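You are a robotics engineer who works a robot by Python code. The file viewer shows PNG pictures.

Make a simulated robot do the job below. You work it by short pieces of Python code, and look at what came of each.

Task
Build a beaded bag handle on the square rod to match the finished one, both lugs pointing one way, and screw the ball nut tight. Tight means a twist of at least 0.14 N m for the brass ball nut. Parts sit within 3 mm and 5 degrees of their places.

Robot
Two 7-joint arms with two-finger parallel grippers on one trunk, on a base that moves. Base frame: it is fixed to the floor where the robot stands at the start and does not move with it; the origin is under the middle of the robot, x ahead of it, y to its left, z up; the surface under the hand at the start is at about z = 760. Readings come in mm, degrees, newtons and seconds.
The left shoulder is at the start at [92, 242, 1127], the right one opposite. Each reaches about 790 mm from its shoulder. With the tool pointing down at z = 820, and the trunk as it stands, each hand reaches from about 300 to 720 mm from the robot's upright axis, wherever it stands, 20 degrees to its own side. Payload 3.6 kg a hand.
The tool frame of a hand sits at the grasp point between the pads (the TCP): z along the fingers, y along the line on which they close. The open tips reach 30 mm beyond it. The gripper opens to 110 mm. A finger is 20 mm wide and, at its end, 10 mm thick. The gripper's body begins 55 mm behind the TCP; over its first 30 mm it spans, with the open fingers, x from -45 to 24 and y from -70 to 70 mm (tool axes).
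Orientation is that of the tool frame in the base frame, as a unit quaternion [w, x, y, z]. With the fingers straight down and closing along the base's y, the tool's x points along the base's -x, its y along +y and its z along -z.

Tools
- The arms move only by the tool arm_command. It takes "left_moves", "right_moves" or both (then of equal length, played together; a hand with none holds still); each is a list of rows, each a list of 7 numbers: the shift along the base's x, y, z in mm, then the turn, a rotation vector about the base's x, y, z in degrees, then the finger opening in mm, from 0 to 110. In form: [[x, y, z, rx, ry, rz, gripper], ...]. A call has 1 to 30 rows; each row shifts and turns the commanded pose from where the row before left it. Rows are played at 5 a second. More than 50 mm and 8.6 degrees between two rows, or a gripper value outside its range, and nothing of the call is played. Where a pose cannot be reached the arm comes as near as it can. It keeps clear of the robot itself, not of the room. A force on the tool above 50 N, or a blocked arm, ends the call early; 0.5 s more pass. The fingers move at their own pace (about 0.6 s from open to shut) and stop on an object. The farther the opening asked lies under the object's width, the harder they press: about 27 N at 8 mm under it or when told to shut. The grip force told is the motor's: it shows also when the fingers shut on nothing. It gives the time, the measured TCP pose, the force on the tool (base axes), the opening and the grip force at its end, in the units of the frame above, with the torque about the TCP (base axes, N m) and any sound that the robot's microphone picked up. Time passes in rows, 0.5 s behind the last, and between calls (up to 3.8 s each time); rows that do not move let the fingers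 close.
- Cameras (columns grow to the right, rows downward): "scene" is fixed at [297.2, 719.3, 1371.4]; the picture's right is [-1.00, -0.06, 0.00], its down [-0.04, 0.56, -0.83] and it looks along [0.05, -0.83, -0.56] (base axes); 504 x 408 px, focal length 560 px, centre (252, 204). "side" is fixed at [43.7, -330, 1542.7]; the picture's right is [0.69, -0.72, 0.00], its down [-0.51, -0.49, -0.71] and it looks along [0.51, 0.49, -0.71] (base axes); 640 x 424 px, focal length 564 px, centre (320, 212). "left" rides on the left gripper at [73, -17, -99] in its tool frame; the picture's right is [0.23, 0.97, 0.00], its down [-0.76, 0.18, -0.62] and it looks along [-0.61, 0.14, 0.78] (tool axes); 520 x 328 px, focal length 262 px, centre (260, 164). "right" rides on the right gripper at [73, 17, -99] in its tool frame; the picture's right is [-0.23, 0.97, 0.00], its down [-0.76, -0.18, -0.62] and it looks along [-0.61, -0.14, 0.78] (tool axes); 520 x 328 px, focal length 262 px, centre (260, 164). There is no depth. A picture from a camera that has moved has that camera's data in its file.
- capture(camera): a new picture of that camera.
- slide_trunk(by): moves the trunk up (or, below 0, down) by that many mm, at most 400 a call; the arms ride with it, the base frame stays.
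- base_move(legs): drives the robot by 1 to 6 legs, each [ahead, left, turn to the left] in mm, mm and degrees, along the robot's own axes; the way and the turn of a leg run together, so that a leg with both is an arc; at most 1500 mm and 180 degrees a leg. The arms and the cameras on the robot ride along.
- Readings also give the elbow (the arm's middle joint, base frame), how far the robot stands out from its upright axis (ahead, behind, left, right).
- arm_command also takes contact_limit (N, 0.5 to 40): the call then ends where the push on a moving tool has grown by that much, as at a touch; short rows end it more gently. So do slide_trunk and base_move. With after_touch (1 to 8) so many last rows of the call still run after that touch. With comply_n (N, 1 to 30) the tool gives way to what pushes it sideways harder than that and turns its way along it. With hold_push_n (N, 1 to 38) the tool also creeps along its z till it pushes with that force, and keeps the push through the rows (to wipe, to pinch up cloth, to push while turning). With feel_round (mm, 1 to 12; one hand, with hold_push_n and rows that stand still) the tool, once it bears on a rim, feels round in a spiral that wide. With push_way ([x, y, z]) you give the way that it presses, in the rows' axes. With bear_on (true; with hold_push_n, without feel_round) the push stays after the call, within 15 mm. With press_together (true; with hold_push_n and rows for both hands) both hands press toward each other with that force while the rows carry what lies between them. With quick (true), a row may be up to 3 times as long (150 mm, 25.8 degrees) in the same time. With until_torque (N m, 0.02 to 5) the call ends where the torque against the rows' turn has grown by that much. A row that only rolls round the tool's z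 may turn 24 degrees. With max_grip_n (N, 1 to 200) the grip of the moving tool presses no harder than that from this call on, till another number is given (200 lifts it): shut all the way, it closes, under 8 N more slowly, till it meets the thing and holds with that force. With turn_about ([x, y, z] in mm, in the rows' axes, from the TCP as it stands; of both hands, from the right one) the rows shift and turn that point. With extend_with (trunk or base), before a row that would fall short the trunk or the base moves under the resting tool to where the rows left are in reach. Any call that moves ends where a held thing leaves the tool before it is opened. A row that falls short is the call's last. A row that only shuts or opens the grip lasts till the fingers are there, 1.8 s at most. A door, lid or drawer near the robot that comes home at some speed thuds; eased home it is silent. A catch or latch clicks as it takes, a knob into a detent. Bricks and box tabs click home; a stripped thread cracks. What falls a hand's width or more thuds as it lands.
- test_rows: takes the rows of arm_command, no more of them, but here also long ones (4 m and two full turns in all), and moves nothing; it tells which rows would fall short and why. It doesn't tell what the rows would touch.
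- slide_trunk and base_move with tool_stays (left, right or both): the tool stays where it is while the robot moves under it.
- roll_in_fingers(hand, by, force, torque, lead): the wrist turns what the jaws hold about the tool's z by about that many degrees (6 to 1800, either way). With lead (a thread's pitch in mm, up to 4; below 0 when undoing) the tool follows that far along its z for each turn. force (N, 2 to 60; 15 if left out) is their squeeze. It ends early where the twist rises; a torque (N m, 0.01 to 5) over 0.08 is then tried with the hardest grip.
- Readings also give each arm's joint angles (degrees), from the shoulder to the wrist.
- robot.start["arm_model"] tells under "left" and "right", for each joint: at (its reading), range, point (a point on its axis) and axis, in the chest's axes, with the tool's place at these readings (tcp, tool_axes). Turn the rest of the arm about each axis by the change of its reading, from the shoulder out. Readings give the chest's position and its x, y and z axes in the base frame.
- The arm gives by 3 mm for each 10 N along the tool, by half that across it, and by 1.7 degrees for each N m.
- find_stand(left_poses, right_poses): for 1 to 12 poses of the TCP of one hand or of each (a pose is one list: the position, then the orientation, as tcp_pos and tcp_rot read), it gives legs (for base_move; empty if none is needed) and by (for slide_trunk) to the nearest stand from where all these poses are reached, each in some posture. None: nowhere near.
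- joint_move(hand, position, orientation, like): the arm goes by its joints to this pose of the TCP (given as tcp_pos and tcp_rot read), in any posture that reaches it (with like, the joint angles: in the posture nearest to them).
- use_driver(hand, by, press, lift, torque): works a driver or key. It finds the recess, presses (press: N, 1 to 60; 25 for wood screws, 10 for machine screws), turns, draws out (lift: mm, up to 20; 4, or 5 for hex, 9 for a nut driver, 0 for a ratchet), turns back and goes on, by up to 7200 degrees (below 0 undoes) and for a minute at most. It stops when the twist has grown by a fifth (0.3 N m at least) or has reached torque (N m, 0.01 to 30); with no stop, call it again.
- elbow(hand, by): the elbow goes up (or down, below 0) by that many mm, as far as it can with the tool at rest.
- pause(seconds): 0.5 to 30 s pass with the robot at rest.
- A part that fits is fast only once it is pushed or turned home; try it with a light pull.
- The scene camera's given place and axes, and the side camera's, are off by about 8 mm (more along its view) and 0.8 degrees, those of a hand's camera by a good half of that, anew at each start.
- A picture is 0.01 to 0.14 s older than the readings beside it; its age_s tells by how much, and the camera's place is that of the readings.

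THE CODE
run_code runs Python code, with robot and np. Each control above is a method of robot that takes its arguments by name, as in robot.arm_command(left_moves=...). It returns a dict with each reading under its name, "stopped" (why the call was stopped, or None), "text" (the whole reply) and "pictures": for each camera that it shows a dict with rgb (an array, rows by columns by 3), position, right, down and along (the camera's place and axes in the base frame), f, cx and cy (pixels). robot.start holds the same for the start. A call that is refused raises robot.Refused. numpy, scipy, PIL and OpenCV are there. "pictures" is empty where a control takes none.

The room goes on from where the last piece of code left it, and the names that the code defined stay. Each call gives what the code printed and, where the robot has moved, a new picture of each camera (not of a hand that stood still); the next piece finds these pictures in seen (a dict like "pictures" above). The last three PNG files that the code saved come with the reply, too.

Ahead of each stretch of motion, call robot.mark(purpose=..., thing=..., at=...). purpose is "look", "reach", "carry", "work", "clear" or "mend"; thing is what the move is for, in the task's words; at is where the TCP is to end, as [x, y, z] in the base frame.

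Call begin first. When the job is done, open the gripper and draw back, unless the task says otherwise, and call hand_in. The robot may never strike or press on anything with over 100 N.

Request:
begin()

```text
The code runs in /workdir/runs/start0.
clock: 0.0
left_tcp_pos: [495.3, 258.9, 1154.2]
left_tcp_rot: [-0.001, 0.0, 1.0, -0.001]
left_force: [-0.9, 0.4, -0.6]
left_moment: [0.02, -0.01, -0.02]
left_grip_width: 110.2
left_gripper_force: 0.1
left_joint angles: [136.1, 45.9, -98.7, 92.6, 163.8, -132.9, 97.1]
left_elbow: [291.8, 444.5, 1256.7]
right_tcp_pos: [382.5, -152.7, 1153.0]
right_tcp_rot: [0.0, 0.0, 1.0, 0.001]
right_force: [-0.5, -0.2, 0.0]
right_moment: [0.01, 0.02, 0.01]
right_grip_width: 109.7
right_gripper_force: 0.1
right_joint angles: [138.2, 40.6, -89.8, 115.1, -97.2, 123.3, -145.2]
right_elbow: [295.7, -419.7, 1279.8]
trunk travel left (down, up): [-244.0, 519.0]
robot x, y, heading: [-0.5, -0.4, 0.2]
stands out: [548.0, 315.0, 516.0, 483.0]
chest position: [72.6, 1.2, 1130.6]
chest axes: [[0.9793, 0.0, -0.2025], [0.0, 1.0, 0.0], [0.2025, 0.0, 0.9793]]
at 0 s; pictures: scene, right, left, side
```

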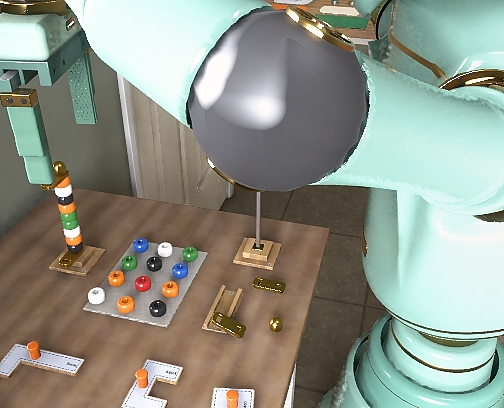

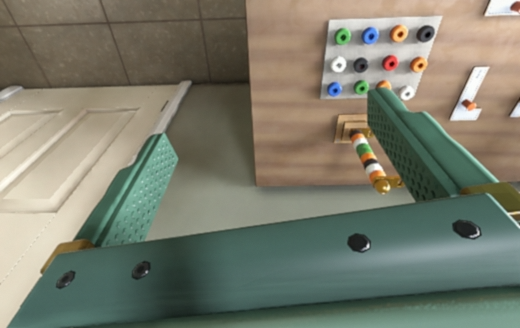

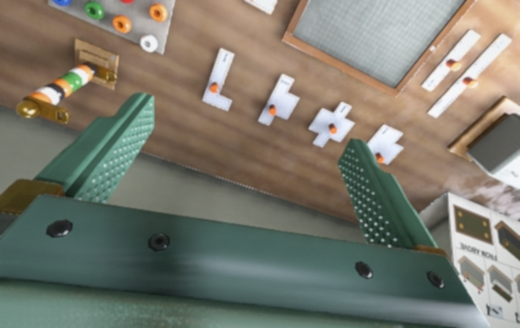

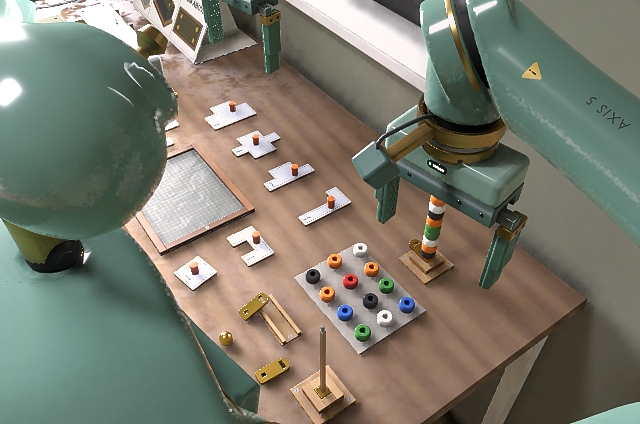

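```python
from PIL import Image
import json
S=robot.start
print(S.keys())
for k,v in S['pictures'].items():
    print(k,{a:(b if a!='rgb' else b.shape) for a,b in v.items()})
print(S['arm_model'])
def crop(p,box,s,name):
    im=Image.fromarray(p['rgb'] if isinstance(p,dict) else p).crop(box)
    im=im.resize((int(im.width*s),int(im.height*s)),Image.BICUBIC); im.save(name); return im
P0=S['pictures']
crop(P0['scene'],(30,140,330,360),4,'a.png')
crop(P0['side'],(200,180,480,424),4,'b.png')
crop(P0['right'],(300,0,480,210),5,'c.png')
```

```text
dict_keys(['stopped', 'text', 'clock', 'left_tcp_pos', 'left_tcp_rot', 'left_force', 'left_moment', 'left_grip_width', 'left_gripper_force', 'left_joint angles', 'left_elbow', 'right_tcp_pos', 'right_tcp_rot', 'right_force', 'right_moment', 'right_grip_width', 'right_gripper_force', 'right_joint angles', 'right_elbow', 'trunk travel left (down, up)', 'robot x, y, heading', 'stands out', 'chest position', 'chest axes', 'pictures', 'arm_model'])
scene {'position': array([ 297.2,  719.3, 1371.4]), 'right': array([-0.998, -0.064,  0.   ]), 'down': array([-0.0357,  0.5572, -0.8296]), 'along': array([ 0.0531, -0.8279, -0.5583]), 'f': 560.5, 'cx': 252.0, 'cy': 204.0, 'age_s': 0.046, 'rgb': (408, 504, 3)}
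right {'position': array([ 309.7, -136.5, 1251.3]), 'right': array([ 0.229 ,  0.9735, -0.0028]), 'down': array([ 0.7607, -0.1771,  0.6244]), 'along': array([ 0.6073, -0.1452, -0.7811]), 'f': 261.9, 'cx': 260.0, 'cy': 164.0, 'age_s': 0.023, 'rgb': (328, 520, 3)}
left {'position': array([ 420.1,  242.3, 1251.9]), 'right': array([-2.276e-01,  9.737e-01, -1.000e-04]), 'down': array([0.7624, 0.1782, 0.622 ]), 'along': array([ 0.6057,  0.1414, -0.783 ]), 'f': 261.9, 'cx': 260.0, 'cy': 164.0, 'age_s': 0.05, 'rgb': (328, 520, 3)}
side {'position': array([  43.7, -330. , 1542.7]), 'right': array([ 0.6901, -0.7238,  0.    ]), 'down': array([-0.5103, -0.4866, -0.7091]), 'along': array([ 0.5132,  0.4893, -0.7051]), 'f': 564.5, 'cx': 320.0, 'cy': 212.0, 'age_s': 0.028, 'rgb': (424, 640, 3)}
{'left': {'at': [136.12, 45.93, -98.69, 92.56, 163.76, -132.86, 97.06], 'range': [[-66.0, 170.0], [-23.0, 147.0], [-147.0, 147.0], [2.0, 144.0], [-164.0, 164.0], [-164.0, 164.0], [-172.0, 172.0]], 'point': [[19.3, 173.6, 0.2], [19.3, 241.7, 0.2], [64.4, 308.9, 47.1], [187.2, 445.8, 168.6], [255.3, 399.5, 219.2], [368.7, 258.7, 294.5], [379.8, 258.7, 240.6]], 'axis': [[0.0, -1.0, 0.0], [-0.7212, 0.0, 0.6927], [-0.4818, -0.7184, -0.5017], [0.6377, 0.1051, -0.763], [-0.5788, 0.719, -0.3847], [-0.9428, 0.1059, 0.3162], [-0.202, -0.0002, 0.9794]], 'slides': [False, False, False, False, False, False, False], 'tcp': [407.1, 258.8, 108.4], 'tool_axes': [[-0.9794, -0.0005, -0.202], [-0.0005, 1.0, 0.0001], [0.202, 0.0002, -0.9794]]}, 'right': {'at': [138.2, 40.56, -89.78, 115.09, -97.23, 123.26, -145.22], 'range': [[-66.0, 170.0], [-23.0, 147.0], [-147.0, 147.0], [2.0, 144.0], [-164.0, 164.0], [-164.0, 164.0], [-172.0, 172.0]], 'point': [[19.3, -173.7, 0.2], [19.3, -241.8, 0.2], [66.7, -302.6, 53.2], [189.7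, -422.5, 191.2], [224.6, -341.5, 230.7], [258.9, -152.7, 270.1], [270.1, -152.7, 216.3]], 'axis': [[0.0, -1.0, 0.0], [0.7458, 0.0, -0.6661], [0.506, -0.6503, 0.5666], [-0.7475, -0.003, 0.6642], [0.1751, 0.9637, 0.2013], [-0.3815, 0.7116, -0.5901], [0.2038, 0.0004, -0.979]], 'slides': [False, False, False, False, False, False, False], 'tcp': [297.6, -152.6, 84.1], 'tool_axes': [[-0.979, 0.0003, -0.2038], [0.0002, 1.0, 0.0004], [0.2038, 0.0004, -0.979]]}}
at 0 s; pictures: a.png, b.png, c.png
```

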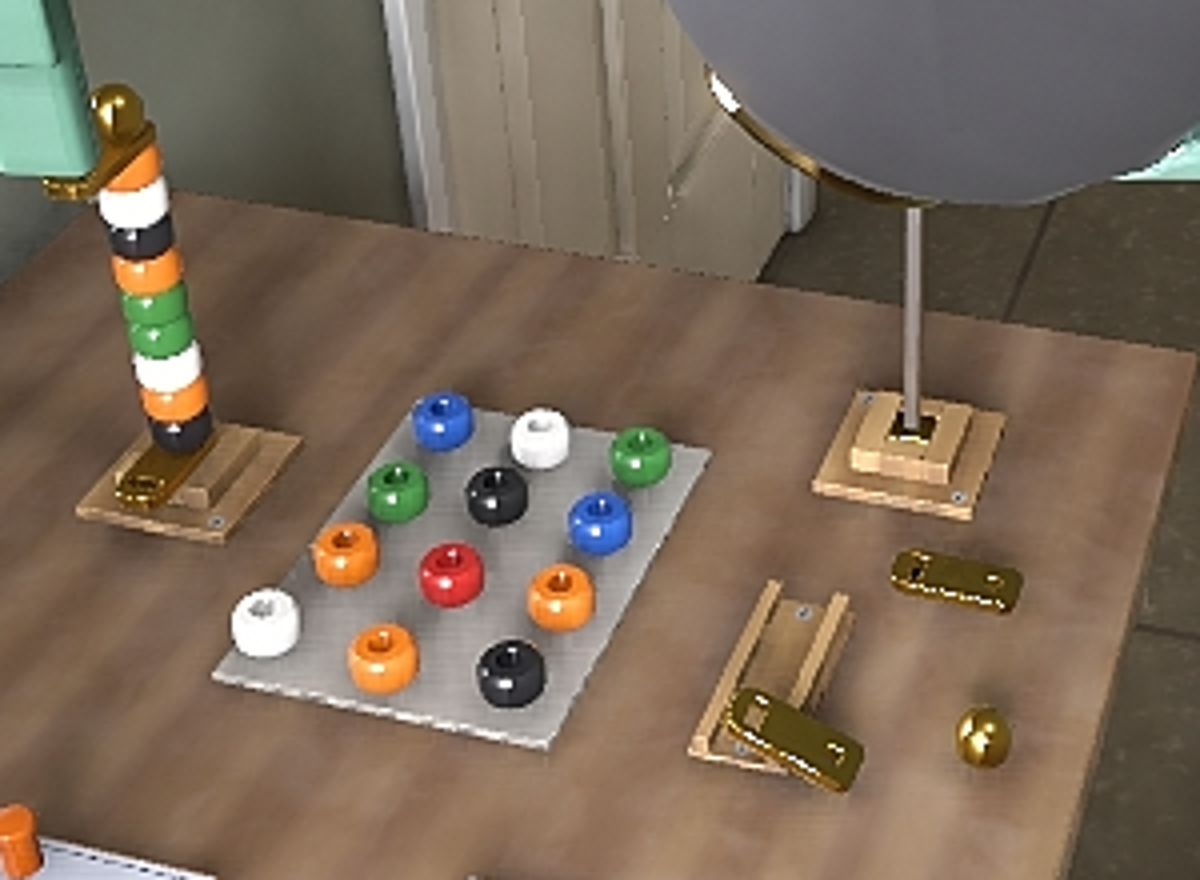

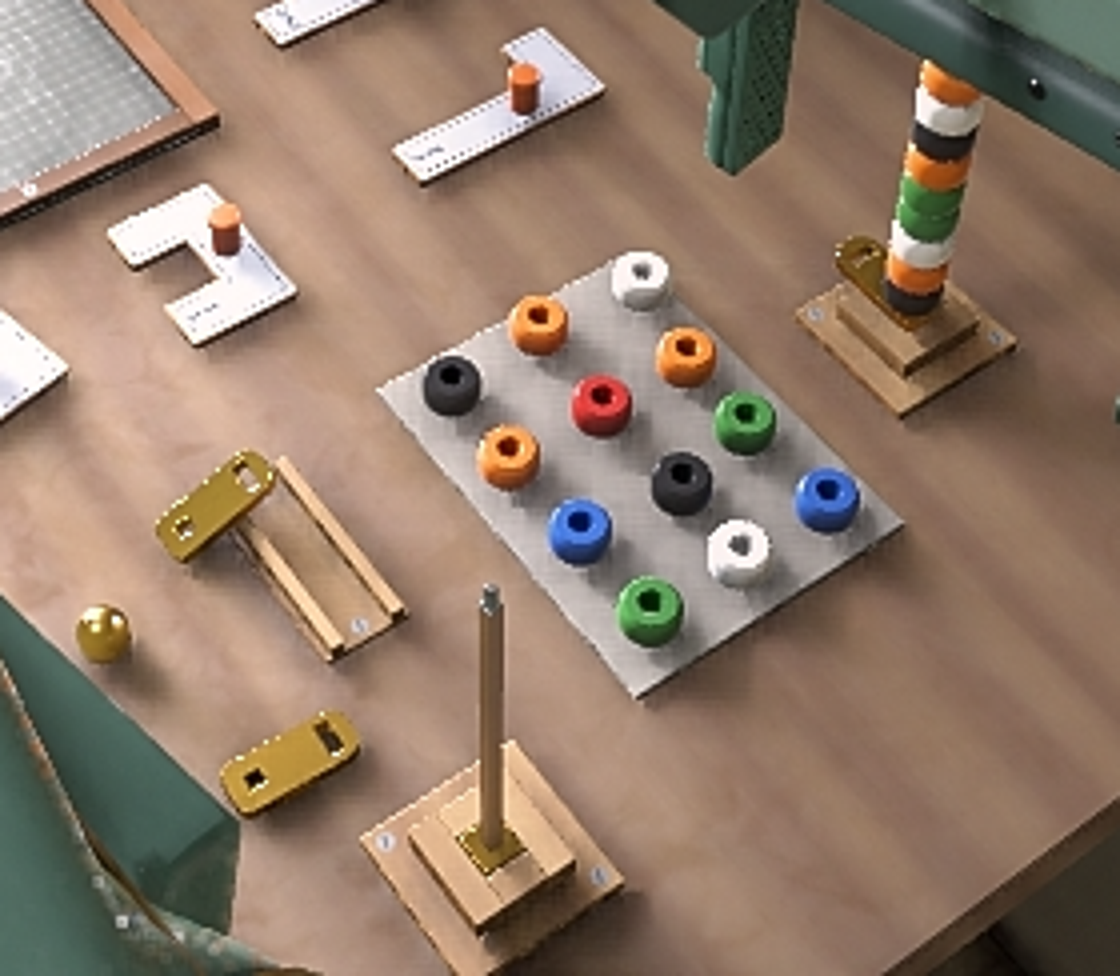

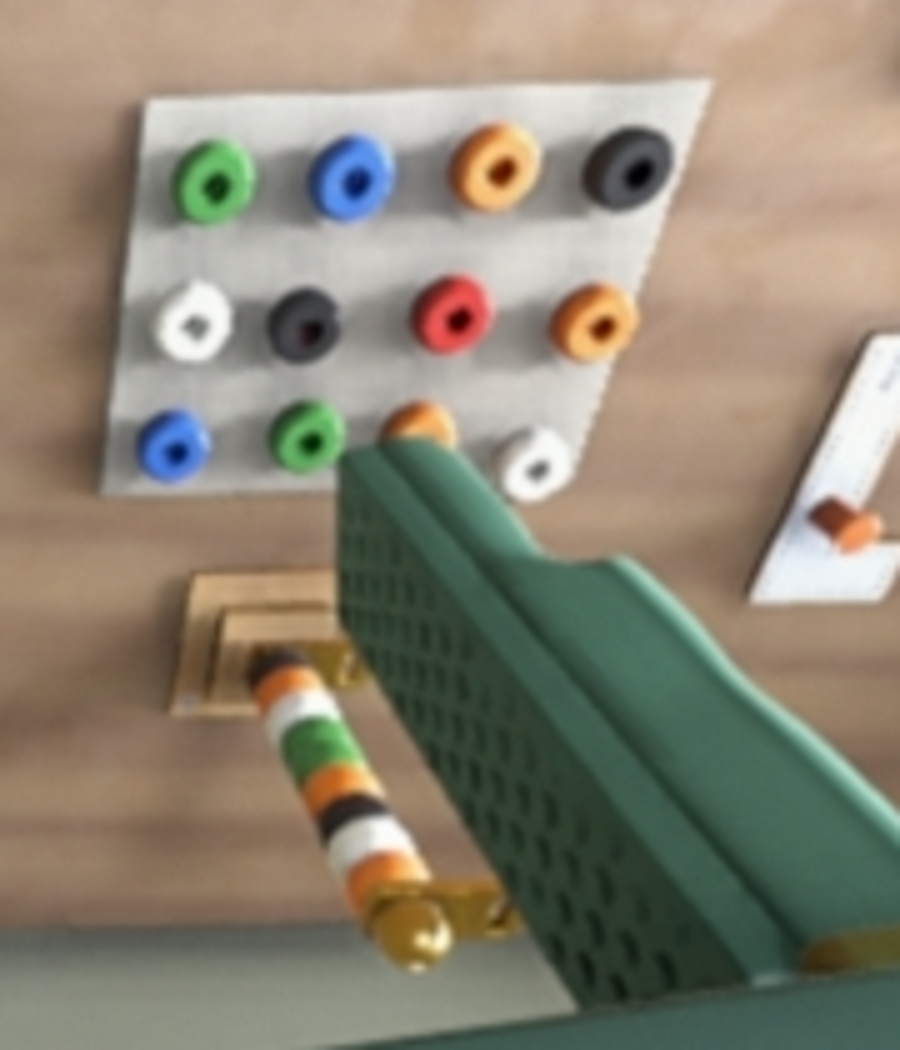

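```python
crop(P0['side'],(210,280,370,424),7,'a.png')
crop(P0['scene'],(195,180,305,345),7,'b.png')
crop(P0['left'],(0,0,180,130),6,'c.png')
```

```text
at 0 s; pictures: a.png, b.png, c.png
```

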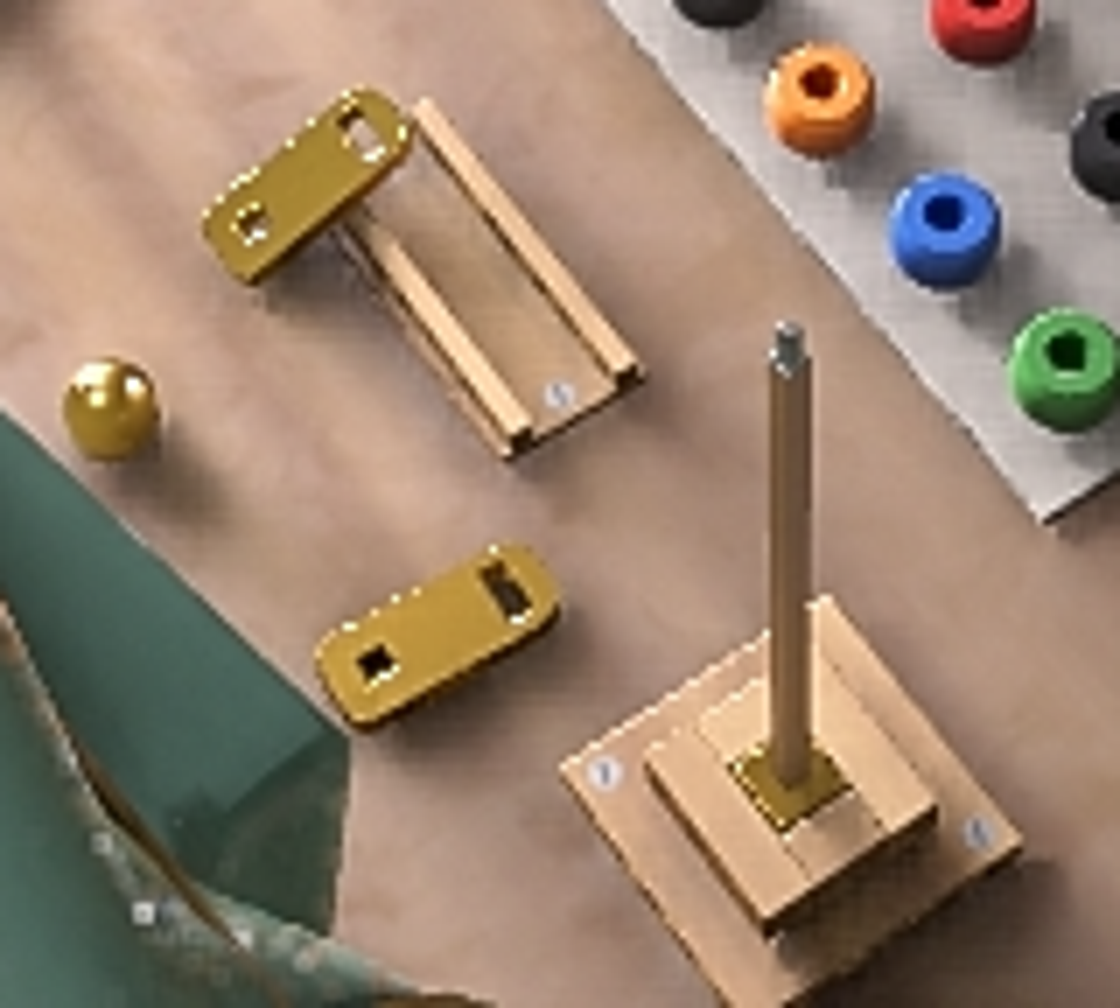

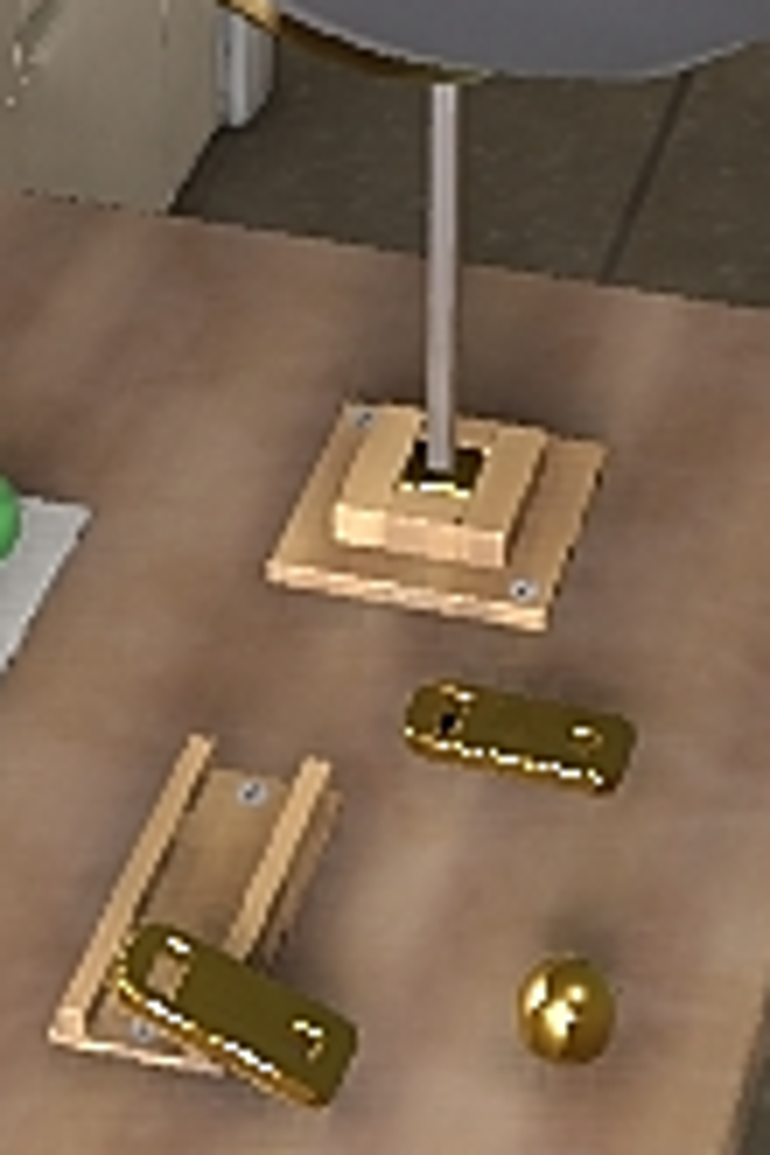

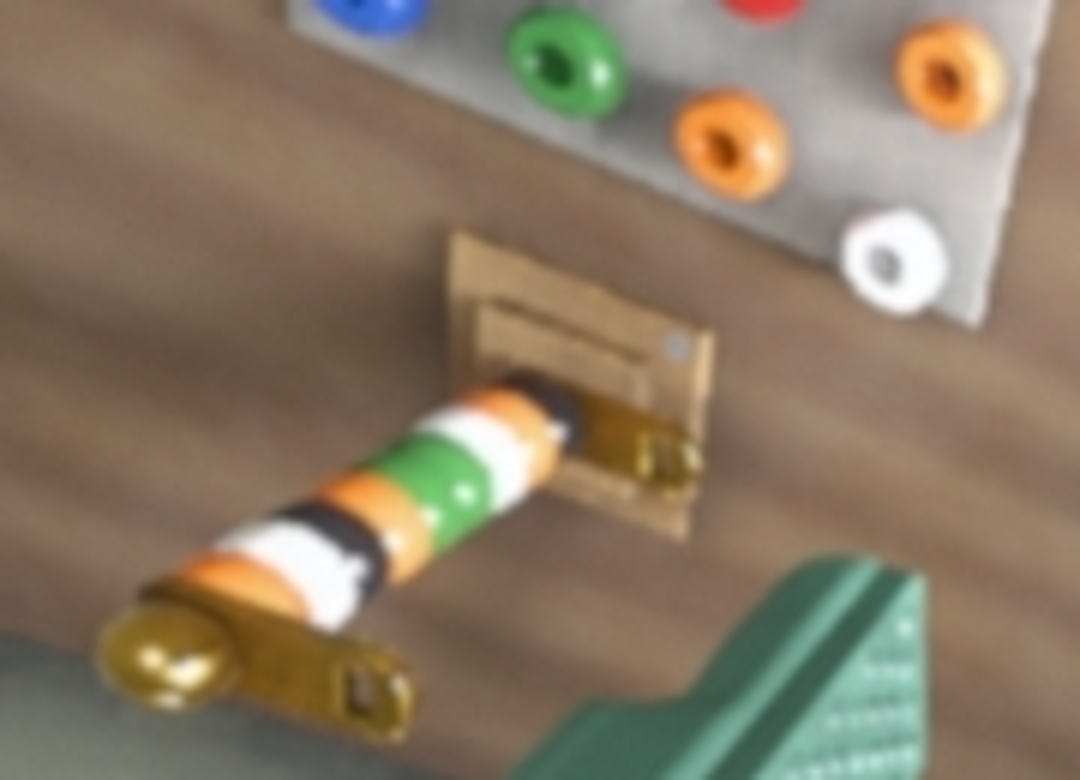

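```python
def ray(p,u,v):
    d=p['along']+p['right']*(u-p['cx'])/p['f']+p['down']*(v-p['cy'])/p['f']
    return np.array(p['position'],float),d/np.linalg.norm(d)
def proj(p,X):
    d=np.asarray(X,float)-p['position']
    z=d@p['along']
    return np.stack([p['cx']+p['f']*(d@p['right'])/z,p['cy']+p['f']*(d@p['down'])/z],-1)
def tri(obs):
    A=np.zeros((3,3));b=np.zeros(3)
    for p,u,v in obs:
        o,d=ray(p,u,v);M=np.eye(3)-np.outer(d,d);A+=M;b+=M@o
    X=np.linalg.solve(A,b)
    return X,[np.round(proj(p,X)-[u,v],1) for p,u,v in obs]
def onz(p,u,v,z):
    o,d=ray(p,u,v);return o+d*(z-o[2])/d[2]
sc=lambda x,y:(195+x/7,180+y/7)
sd=lambda x,y:(210+x/7,280+y/7)
sc4=lambda x,y:(30+x/4,140+y/4)
sd4=lambda x,y:(200+x/4,180+y/4)
pts={
'ball':(sc(566,1010),sd(111,408)),
'lugA_sq':(sc(586,738),sd(376,662)),
'lugA_slot':(sc(452,708),sd(505,590)),
'lugB_sq':(sc(306,1037),sd(250,222)),
'lugB_slot':(sc(170,965),sd(361,132)),
'rodbase':(sc(440,468),sd(791,778)),
'scr1':(sc(522,590),sd(604,773)),
'scr2':(sc(364,418),sd(979,833)),
'scr3':(sc(251,792),sd(558,395)),
'basec1':(sc(545,612),sd(560,766)),
'basec2':(sc(268,567),sd(826,596)),
'basec3':(sc(348,404),sd(1022,843)),
'mat1':(sc4(712,450),sd4(638,695)),
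'mat2':(sc4(548,742),sd4(376,390)),
'mat3':(sc4(420,398),sd4(904,523)),
'green1':(sc4(640,456),sd4(650,610)),
'blue1':(sc4(600,523),sd4(579,531)),
'or1':(sc4(561,597),sd4(508,457)),
'blk1':(sc4(511,673),sd4(451,385)),
'wh1':(sc4(540,438),sd4(739,552)),
'blk2':(sc4(497,495),sd4(682,483)),
'red':(sc4(451,574),sd4(602,405)),
'or2':(sc4(383,658),sd4(539,325)),
'blue2':(sc4(442,421),sd4(827,499)),
'green2':(sc4(397,491),sd4(745,422)),
'or3':(sc4(346,553),sd4(686,356)),
'wh2':(sc4(266,622),sd4(641,280)),
}
for k,(a,b) in pts.items():
    X,r=tri([(P0['scene'],*a),(P0['side'],*b)]);print(k,X.round(1),r)
```

```text
ball [300.8 125.8 757.3] [array([-0.7, -0.3]), array([-0.6,  0.4])]
lugA_sq [299.6  35.8 753.6] [array([-1.3, -0.5]), array([-1.2,  0.9])]
lugA_slot [331.1  27.9 754.1] [array([-1.2, -0.5]), array([-1.1,  0.9])]
lugB_sq [355.3 139.8 760.4] [array([-0.9, -0.4]), array([-0.7,  0.5])]
lugB_slot [385.  132.7 772.8] [array([-1.3, -0.6]), array([-1. ,  0.8])]
rodbase [338.8 -52.1 762.3] [array([-1.4, -0.6]), array([-1.3,  1.1])]
scr1 [316.4 -18.4 751.9] [array([-1.1, -0.5]), array([-1.1,  0.9])]
scr2 [360.8 -85.8 751.4] [array([-1.6, -0.7]), array([-1.6,  1.4])]
scr3 [375.6  56.6 751.6] [array([-1.2, -0.5]), array([-1. ,  0.8])]
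basec1 [310.7 -10.4 752. ] [array([-1.3, -0.5]), array([-1.2,  1. ])]
basec2 [379.7 -24.  751.6] [array([-1.5, -0.7]), array([-1.3,  1.2])]
basec3 [365.7 -93.5 750. ] [array([-1.7, -0.8]), array([-1.7,  1.5])]
mat1 [427.7 -46.2 750.9] [array([-2.1, -1.1]), array([-1.9,  1.8])]
mat2 [463.5 136.  755.3] [array([-1.3, -0.6]), array([-0.9,  0.8])]
mat3 [565.3 -74.5 752.3] [array([-2.4, -1.5]), array([-2. ,  2.2])]
green1 [455.9 -27.9 760.8] [array([-2., -1.]), array([-1.7,  1.7])]
blue1 [464.9  18.1 761.6] [array([-1.8, -0.9]), array([-1.4,  1.4])]
or1 [472.1  64.9 762.7] [array([-1.7, -0.9]), array([-1.3,  1.2])]
blk1 [482.9 109.1 763.7] [array([-1.7, -0.9]), array([-1.2,  1.1])]
wh1 [501.4 -36.7 761.7] [array([-2.2, -1.2]), array([-1.8,  1.9])]
blk2 [512.    2.6 761.8] [array([-2.2, -1.2]), array([-1.7,  1.8])]
red [519.5  54.  763. ] [array([-2.1, -1.2]), array([-1.5,  1.6])]
or2 [534.  104.1 763.9] [array([-2. , -1.1]), array([-1.3,  1.3])]
blue2 [547.4 -46.7 761.4] [array([-2.3, -1.4]), array([-1.9,  2. ])]
green2 [554.7   3.2 762.6] [array([-2.3, -1.4]), array([-1.7,  1.9])]
or3 [565.   44.7 763.7] [array([-2.2, -1.3]), array([-1.6,  1.7])]
wh2 [584.8  87.9 764.7] [array([-2.1, -1.2]), array([-1.4,  1.5])]
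at 0 s; pictures: none, as the robot has not moved
```

```python
def cap(c,n=1):
    ims=[]
    for i in range(n):
        r=robot.capture(camera=c); p=r['pictures'][c]; ims.append(p['rgb'].astype(float))
    p=dict(p); p['rgb']=np.clip(np.mean(ims,0)+.5,0,255).astype(np.uint8); return p
Ps=cap('side',4)
crop(Ps,(295,235,425,350),9,'a.png')
crop(Ps,(340,20,560,300),4,'b.png')
for z in range(900,960,5): print(z,proj(P0['side'],[338.8,-52.1,z]).round(1), end='; ')
print(sd(789,330),sd(789,370))
print(robot.test_rows(left_moves=[[-170,-225,-380,0,0,0,60]])['text'])
print(robot.test_rows(right_moves=[[-60,185,-380,0,0,-14,60],[20,-85,200,0,0,93,60]])['text'])
```

```text
900 [321.9 341.5]; 905 [321.9 339.4]; 910 [321.9 337.3]; 915 [321.9 335.2]; 920 [321.9 333. ]; 925 [322.  330.8]; 930 [322.  328.6]; 935 [322.  326.4]; 940 [322.  324.2]; 945 [322.  321.9]; 950 [322.  319.6]; 955 [322.  317.3]; (322.7142857142857, 327.14285714285717) (322.7142857142857, 332.85714285714283)
every row is in reach
right hand would fall short: row 2 (row 2: joint 7 at its end (1 is at the shoulder); short by 13.0 mm and 6.0 degrees; another posture of the arm reaches the last pose; with extend_with the robot looks for a place from which the rows are in reach)
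at 0 s; pictures: scene, side, a.png, b.png
```

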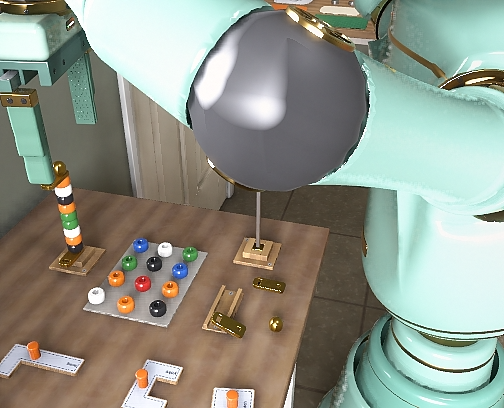

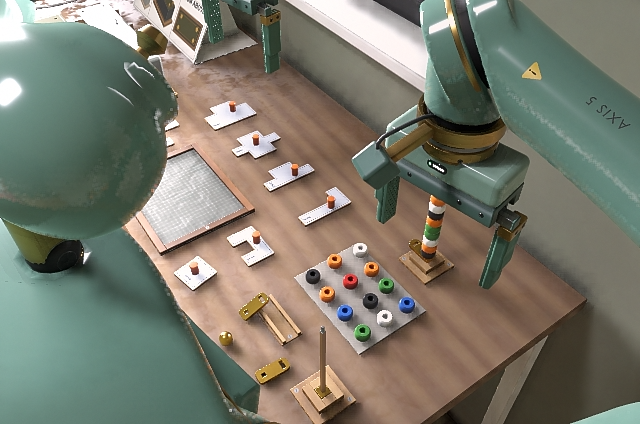

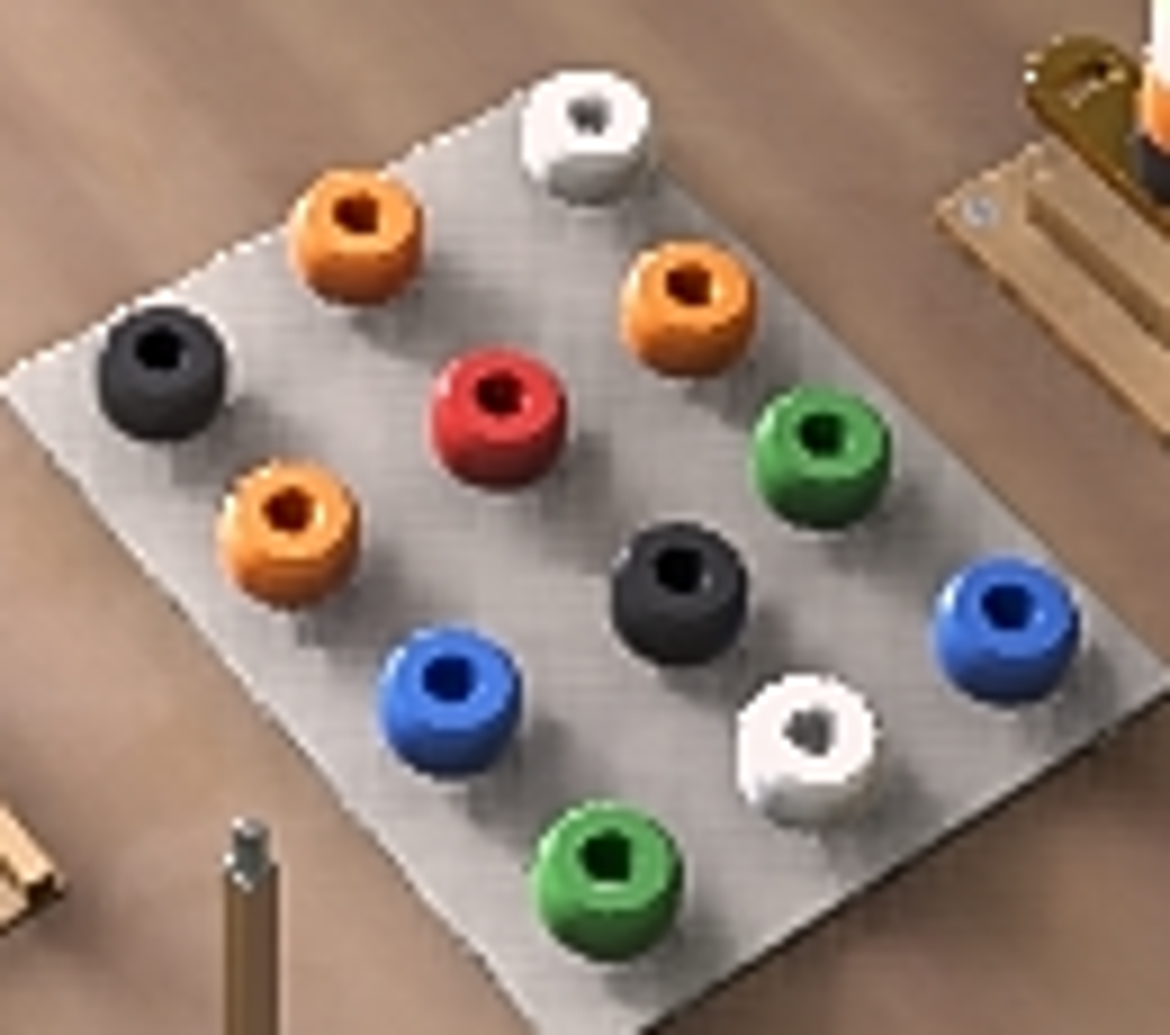

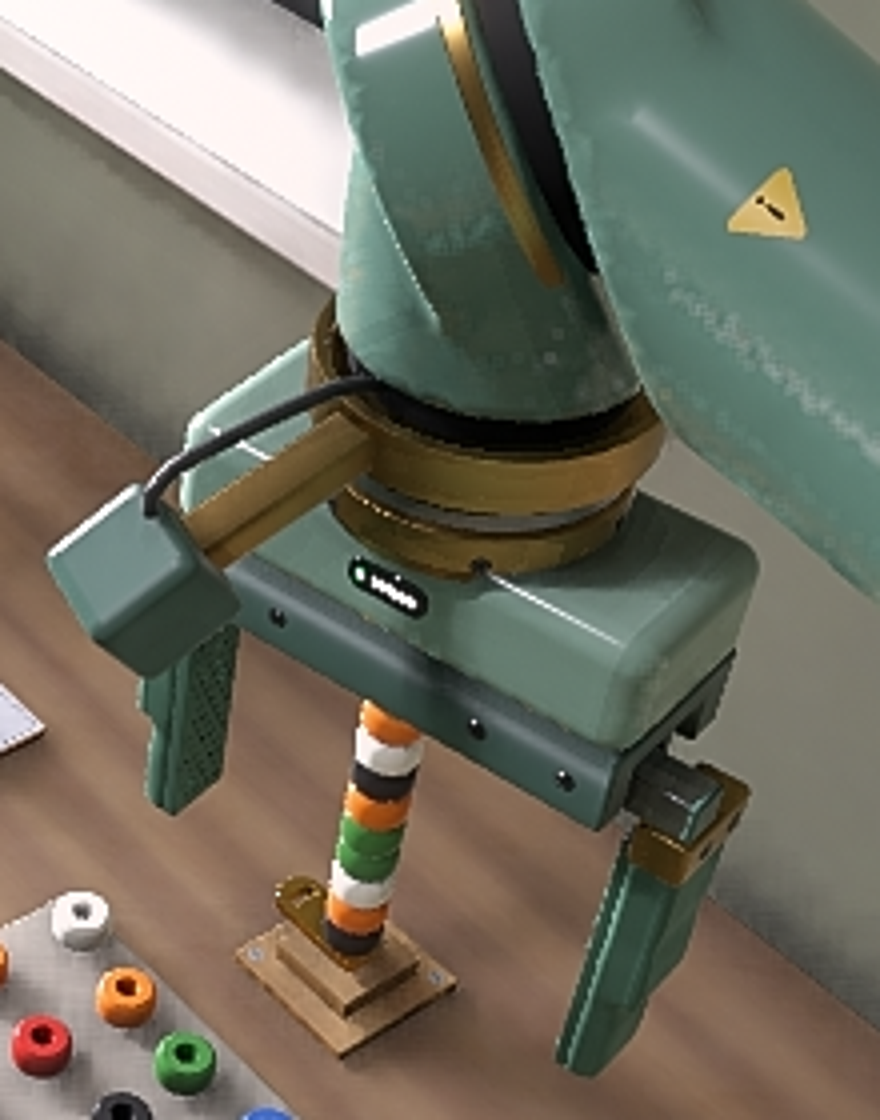

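```python
from scipy.spatial.transform import Rotation as R
def Rq(q): return R.from_quat([q[1],q[2],q[3],q[0]])
def qR(r):
    x,y,z,w=r.as_quat(); return [w,x,y,z]
DOWN=R.from_matrix(np.diag([-1.,1,-1]))
def ori(yaw,tilt=0):  # tilt>0: camera side lower
    return R.from_euler('z',yaw,degrees=True)*DOWN*R.from_euler('y',-tilt,degrees=True)
print(ori(0,20).as_matrix().round(2))
def tst(hand,way,start=None):
    p=np.array(S[hand+'_tcp_pos']) if start is None else np.array(start[0]); y=0 if start is None else start[1]; rows=[]
    for w in way:
        rows.append(list(np.array(w[:3],float)-p)+[0,0,w[3]-y,60]); p=np.array(w[:3],float); y=w[3]
    return robot.test_rows(**{hand+'_moves':rows})['text']
for h in ['right','left']:
    for nm,w in [('wh2',(585,88,785,-10)),('or3',(565,45,785,-10)),('or2',(534,104,785,-10)),('ball',(300,126,780,0)),('lugB',(370,136,785,-14)),('rod',(339,-52,980,-10)),('rodlow',(339,-52,880,-10))]:
        print(h,nm,tst(h,[w]))
print(tst('left',[(316,32,900,-100),(316,32,780,-194),(316,32,980,-150),(339,-35,980,-101),(339,-35,880,-101)]))
print(tst('left',[(316,32,780,-14),(316,32,980,30),(339,-35,980,79),(339,-35,880,79)]))
print(tst('right',[(316,32,780,-14),(316,32,980,30),(339,-35,980,79),(339,-35,880,79)]))
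print(tst('right',[(316,32,900,-100),(316,32,780,-194),(316,32,980,-150),(339,-35,980,-101),(339,-35,880,-101)]))
```

```text
[[-0.94  0.    0.34]
 [ 0.    1.    0.  ]
 [-0.34  0.   -0.94]]
right wh2 right hand would fall short: row 1 (row 1: joint 2 at its end (1 is at the shoulder); short by 12.0 mm and 0.0 degrees; the last pose is in reach with the trunk moved by -100.0 mm; with extend_with the robot looks for a place from which the rows are in reach)
right or3 every row is in reach
right or2 every row is in reach
right ball every row is in reach
right lugB every row is in reach
right rod every row is in reach
right rodlow every row is in reach
left wh2 every row is in reach
left or3 every row is in reach
left or2 every row is in reach
left ball every row is in reach
left lugB every row is in reach
left rod left hand would fall short: row 1 (row 1: the arm would meet the other arm; short by 12.0 mm and 0.0 degrees; another posture of the arm reaches the last pose; with extend_with the robot looks for a place from which the rows are in reach)
left rodlow every row is in reach
every row is in reach
every row is in reach
right hand would fall short: row 2, 3, 4 (row 2: the arm would meet the robot's body; short by 102.0 mm and 23.0 degrees; another posture of the arm reaches the last pose; with extend_with the robot looks for a place from which the rows are in reach)
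every row is in reach
at 0 s; pictures: scene, side
```

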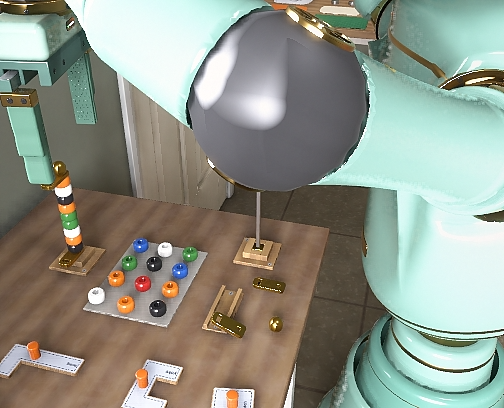

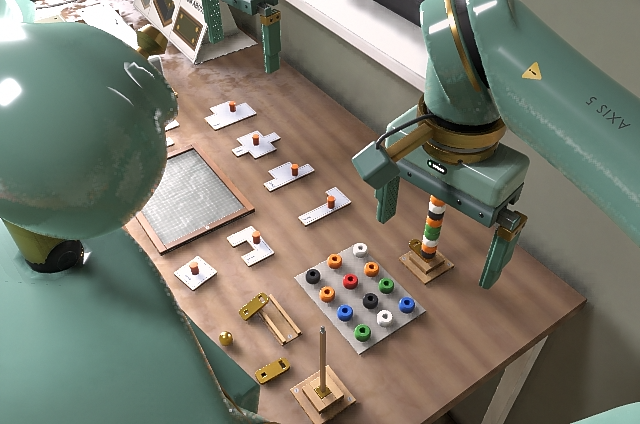

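```python
LOG=[]; last=S
def st(r,h='left'):
    print('t',r['clock'],'pos',r[h+'_tcp_pos'],'ypr',ypr(Rq(r[h+'_tcp_rot'])).round(2),'F',r[h+'_force'],'M',r[h+'_moment'],'w',r[h+'_grip_width'],'gf',r[h+'_gripper_force'],'stop',r['stopped'])
def ypr(r): return (r*DOWN.inv()).as_euler('ZYX',degrees=True)
CMD={'p':np.array(S['left_tcp_pos'],float),'R':Rq(S['left_tcp_rot']),'g':110.}
def plan(way,p0=None,R0=None,g0=None,step=38.,astep=7.5,blend=25.,nmin=1):
    """way: list of (pos,Rot,grip). smooth path through/near the waypoints, eased at both ends"""
    P=[CMD['p'] if p0 is None else p0]+[np.array(w[0],float) for w in way]
    Rs=[CMD['R'] if R0 is None else R0]+[w[1] for w in way]
    G=[CMD['g'] if g0 is None else g0]+[w[2] for w in way]
    L=[max(np.linalg.norm(P[i+1]-P[i])/step,np.degrees((Rs[i+1]*Rs[i].inv()).magnitude())/astep,1e-3) for i in range(len(way))]
    c=np.r_[0,np.cumsum(L)]; T=c[-1]
    def at(s):
        s=min(max(s,0),T); i=min(np.searchsorted(c,s,side='right')-1,len(way)-1); f=(s-c[i])/L[i]
        return P[i]+f*(P[i+1]-P[i]), R.from_rotvec(f*(Rs[i+1]*Rs[i].inv()).as_rotvec())*Rs[i], G[i]+f*(G[i+1]-G[i])
    n=max(int(np.ceil(T+1.0)),nmin) if T>1 else max(nmin,1)
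    w=np.ones(n)
    if n>2: w[0]=w[-1]=0.5
    ss=np.cumsum(w)/w.sum()*T
    rows=[];pp,rr=P[0],Rs[0]
    for k,s in enumerate(ss):
        p,r,g=at(s)
        if k<n-1 and blend>0:
            h=min(blend/step,s,T-s); p=np.mean([at(s+d)[0] for d in np.linspace(-h,h,7)],0)
        rows.append([*map(float,p-pp),*map(float,(r*rr.inv()).as_rotvec(degrees=True)),float(g)]); pp,rr=p,r
    return rows,(P[-1],Rs[-1],G[-1])
def run(rows,end=None,**kw):
    global last
    r=robot.arm_command(left_moves=rows,**kw); last=r; LOG.append(r)
    if end is not None and not r['stopped']:
        CMD.update(p=end[0].copy(),R=end[1],g=end[2])
    else:
        CMD.update(p=np.array(r['left_tcp_pos'],float),R=Rq(r['left_tcp_rot']),g=rows[-1][6])
    st(r); return r
def go(way,step=38.,astep=7.5,blend=25.,nmin=1,**kw):
    rows,end=plan(way,step=step,astep=astep,blend=blend,nmin=nmin); return run(rows,end,**kw)
rows,end=plan([((385,130,975),ori(-8),70)])
n=len(rows); w=np.ones(n); w[0]=w[-1]=.5; w/=w.sum()
rr=[[20*a,-190*a,0,0,0,0,110] for a in w]
print(robot.test_rows(left_moves=rows,right_moves=rr)['text'])
robot.mark(purpose='reach',thing='first lug',at=[303,36,778])
r=run(rows,end,right_moves=rr)
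print(r['text'])
V=[(S,S['pictures']['left']),(r,r['pictures']['left'])]
crop(r['pictures']['left'],(0,0,520,328),2.5,'a.png')
```

```text
right hand would fall short: row 6, 7, 8 (row 6: joint 1, 7 at its end (1 is at the shoulder); short by 5.0 mm and 0.0 degrees; another posture of the arm reaches the last pose; with extend_with the robot looks for a place from which the rows are in reach)
t 2.6 pos [407.9, 156.4, 1014.2] ypr [-6.07 -0.23  0.01] F [0.2, 0.0, -0.1] M [-0.04, 0.0, 0.01] w 78.3 gf 0.0 stop None
clock: 2.6
left_tcp_pos: [407.9, 156.4, 1014.2]
left_tcp_rot: [0.002, 0.053, 0.999, 0.0]
left_force: [0.2, 0.0, -0.1]
left_moment: [-0.04, 0.0, 0.01]
left_grip_width: 78.3
left_gripper_force: 0.0
left_joint angles: [120.7, 43.5, -95.9, 123.9, 139.3, -107.1, 107.6]
left_elbow: [326.7, 435.6, 1205.3]
right_tcp_pos: [397.3, -295.7, 1152.3]
right_tcp_rot: [0.0, 0.0, 1.0, 0.001]
right_force: [0.1, 0.3, -0.1]
right_moment: [0.0, 0.0, 0.01]
right_grip_width: 109.7
right_gripper_force: 0.1
right_joint angles: [169.3, 55.8, -130.8, 113.9, -91.5, 117.0, -172.5]
right_elbow: [183.0, -488.1, 1298.6]
right hand out of reach, approached as far as the arm can: row 6 (row 6: joint 1, 7 at its end (1 is at the shoulder); short by 6.0 mm and 0.0 degrees)
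left joints allow a turn about the tool's z of: [320.0, -100.0]
right joints allow a turn about the tool's z of: [340.0, 0.0]
trunk travel left (down, up): [-244.0, 519.0]
robot x, y, heading: [-0.5, -0.4, 0.2]
stands out: [463.0, 315.0, 500.0, 564.0]
chest position: [72.6, 1.1, 1130.5]
chest axes: [[0.9793, 0.0, -0.2025], [0.0, 1.0, 0.0001], [0.2025, -0.0001, 0.9793]]
Traceback (most recent call last):
  File "code6", line 45, in <module>
    V=[(S,S['pictures']['left']),(r,r['pictures']['left'])]
                                    ~~~~~~~~~~~~~^^^^^^^^
KeyError: 'left'
at 3 s; pictures: scene, right, left, side
```

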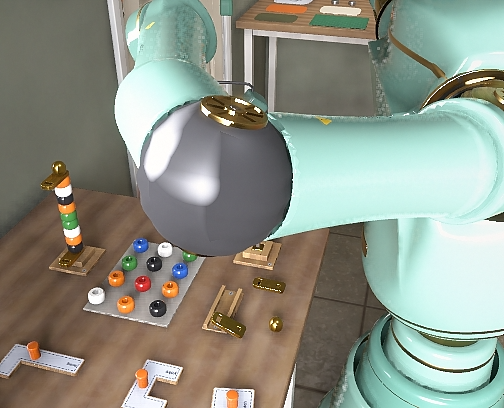

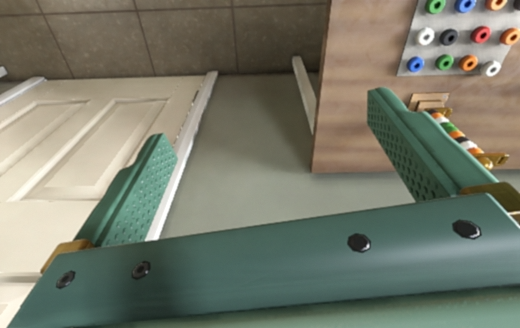

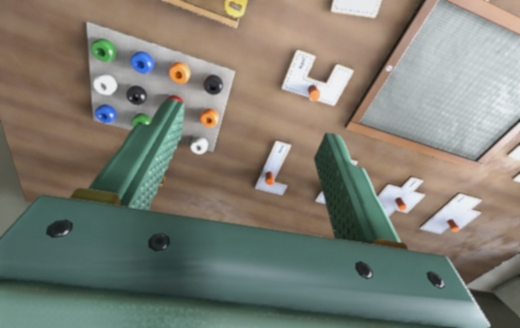

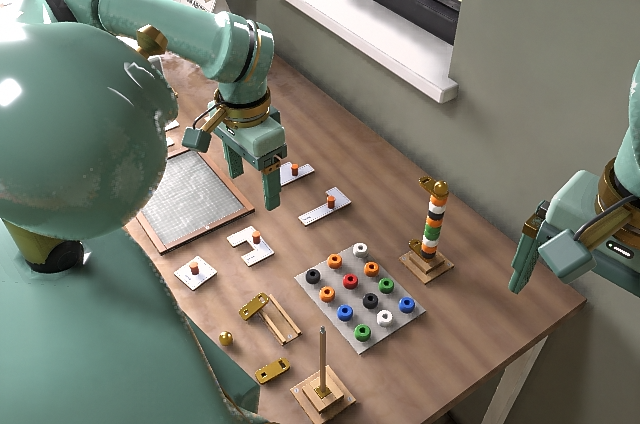

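```python
V=[dict(r=S,p=S['pictures']['left']),dict(r=last,p=seen['left'])]
SIDE=[P0['side'],seen['side']]; SCENE=[P0['scene'],seen['scene']]
def sync():
    CMD.update(p=np.array(last['left_tcp_pos'],float),R=Rq(last['left_tcp_rot']))
sync(); CMD['g']=78.
def snap(n=1):
    r=robot.capture(camera='left'); p=r['pictures']['left']
    if n>1:
        p=dict(p); p['rgb']=cap('left',n)['rgb']
    V.append(dict(r=r if 'left_tcp_pos' in r else last,p=p)); return p
way=[((325,62,900),ori(-12),56)]
rows,end=plan(way); print(robot.test_rows(left_moves=rows)['text'])
r=run(rows,end); print(r['text'])
p=snap(3)
crop(p,(0,0,520,240),3,'a.png')
print(V[-1]['r'].keys())
```

```text
every row is in reach
t 4.8 pos [324.5, 62.7, 899.4] ypr [-12.17   0.24   0.09] F [0.1, 1.0, -0.3] M [0.02, -0.02, 0.01] w 56.7 gf 0.1 stop None
clock: 4.8
left_tcp_pos: [324.5, 62.7, 899.4]
left_tcp_rot: [-0.002, 0.106, 0.994, 0.001]
left_force: [0.1, 1.0, -0.3]
left_moment: [0.02, -0.02, 0.01]
left_grip_width: 56.7
left_gripper_force: 0.1
left_joint angles: [105.8, 23.5, -101.3, 132.8, 115.6, -96.5, 126.4]
left_elbow: [389.3, 340.0, 1141.2]
right_tcp_pos: [397.3, -295.5, 1152.1]
right_tcp_rot: [0.0, 0.0, 1.0, 0.001]
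right_force: [0.6, -0.4, -1.2]
right_moment: [-0.03, 0.01, -0.03]
right_grip_width: 109.7
right_gripper_force: 0.0
right_joint angles: [169.6, 55.7, -130.7, 113.8, -91.5, 117.4, -172.7]
right_elbow: [183.0, -489.3, 1297.1]
left joints allow a turn about the tool's z of: [330.0, -50.0]
trunk travel left (down, up): [-244.0, 519.0]
robot x, y, heading: [-0.5, -0.4, 0.2]
stands out: [451.0, 315.0, 406.0, 564.0]
chest position: [74.3, -0.3, 1128.4]
chest axes: [[0.9789, 0.0, -0.2046], [0.0, 1.0, 0.0], [0.2046, 0.0, 0.9789]]
dict_keys(['stopped', 'text', 'clock', 'left_tcp_pos', 'left_tcp_rot', 'left_force', 'left_moment', 'left_grip_width', 'left_gripper_force', 'left_joint angles', 'left_elbow', 'right_tcp_pos', 'right_tcp_rot', 'right_force', 'right_moment', 'right_grip_width', 'right_gripper_force', 'right_joint angles', 'right_elbow', "left joints allow a turn about the tool's z of", 'trunk travel left (down, up)', 'robot x, y, heading', 'stands out', 'chest position', 'chest axes', 'pictures'])
at 5 s; pictures: scene, left, side, a.png
```

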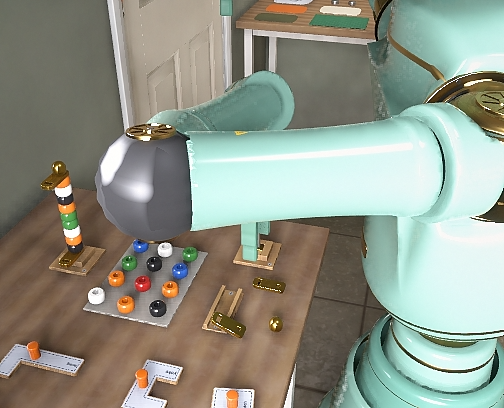

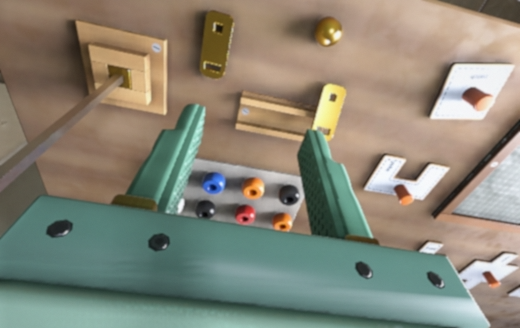

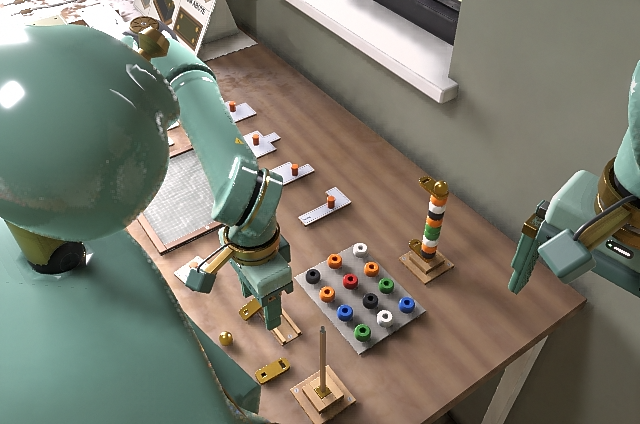

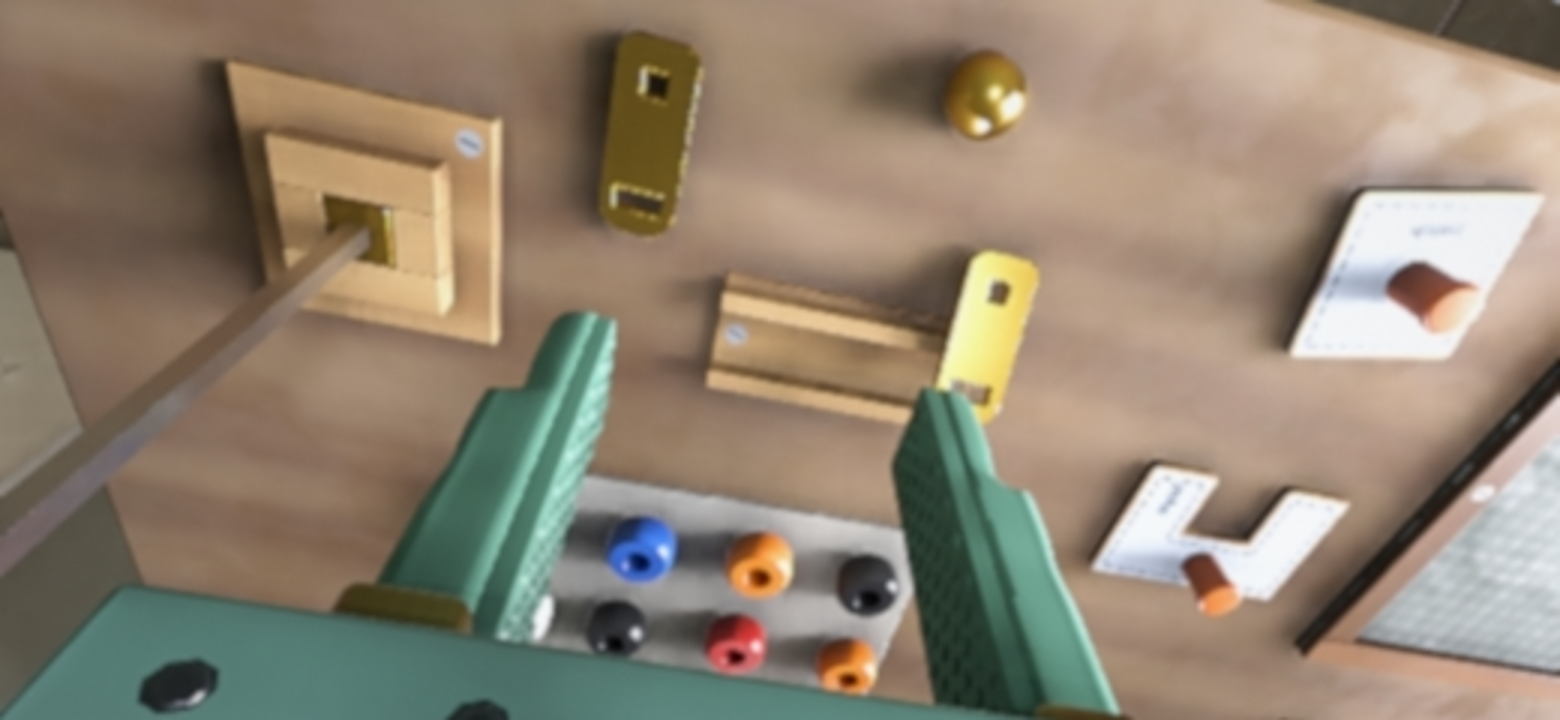

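```python
SIDE.append(seen['side']); SCENE.append(seen['scene'])
crop(V[2]['p'],(65,0,255,130),8,'a.png')
crop(V[2]['p'],(170,0,370,240),5,'b.png')
crop(V[1]['p'],(75,0,275,165),7,'c.png')
```

```text
at 5 s; pictures: a.png, b.png, c.png
```

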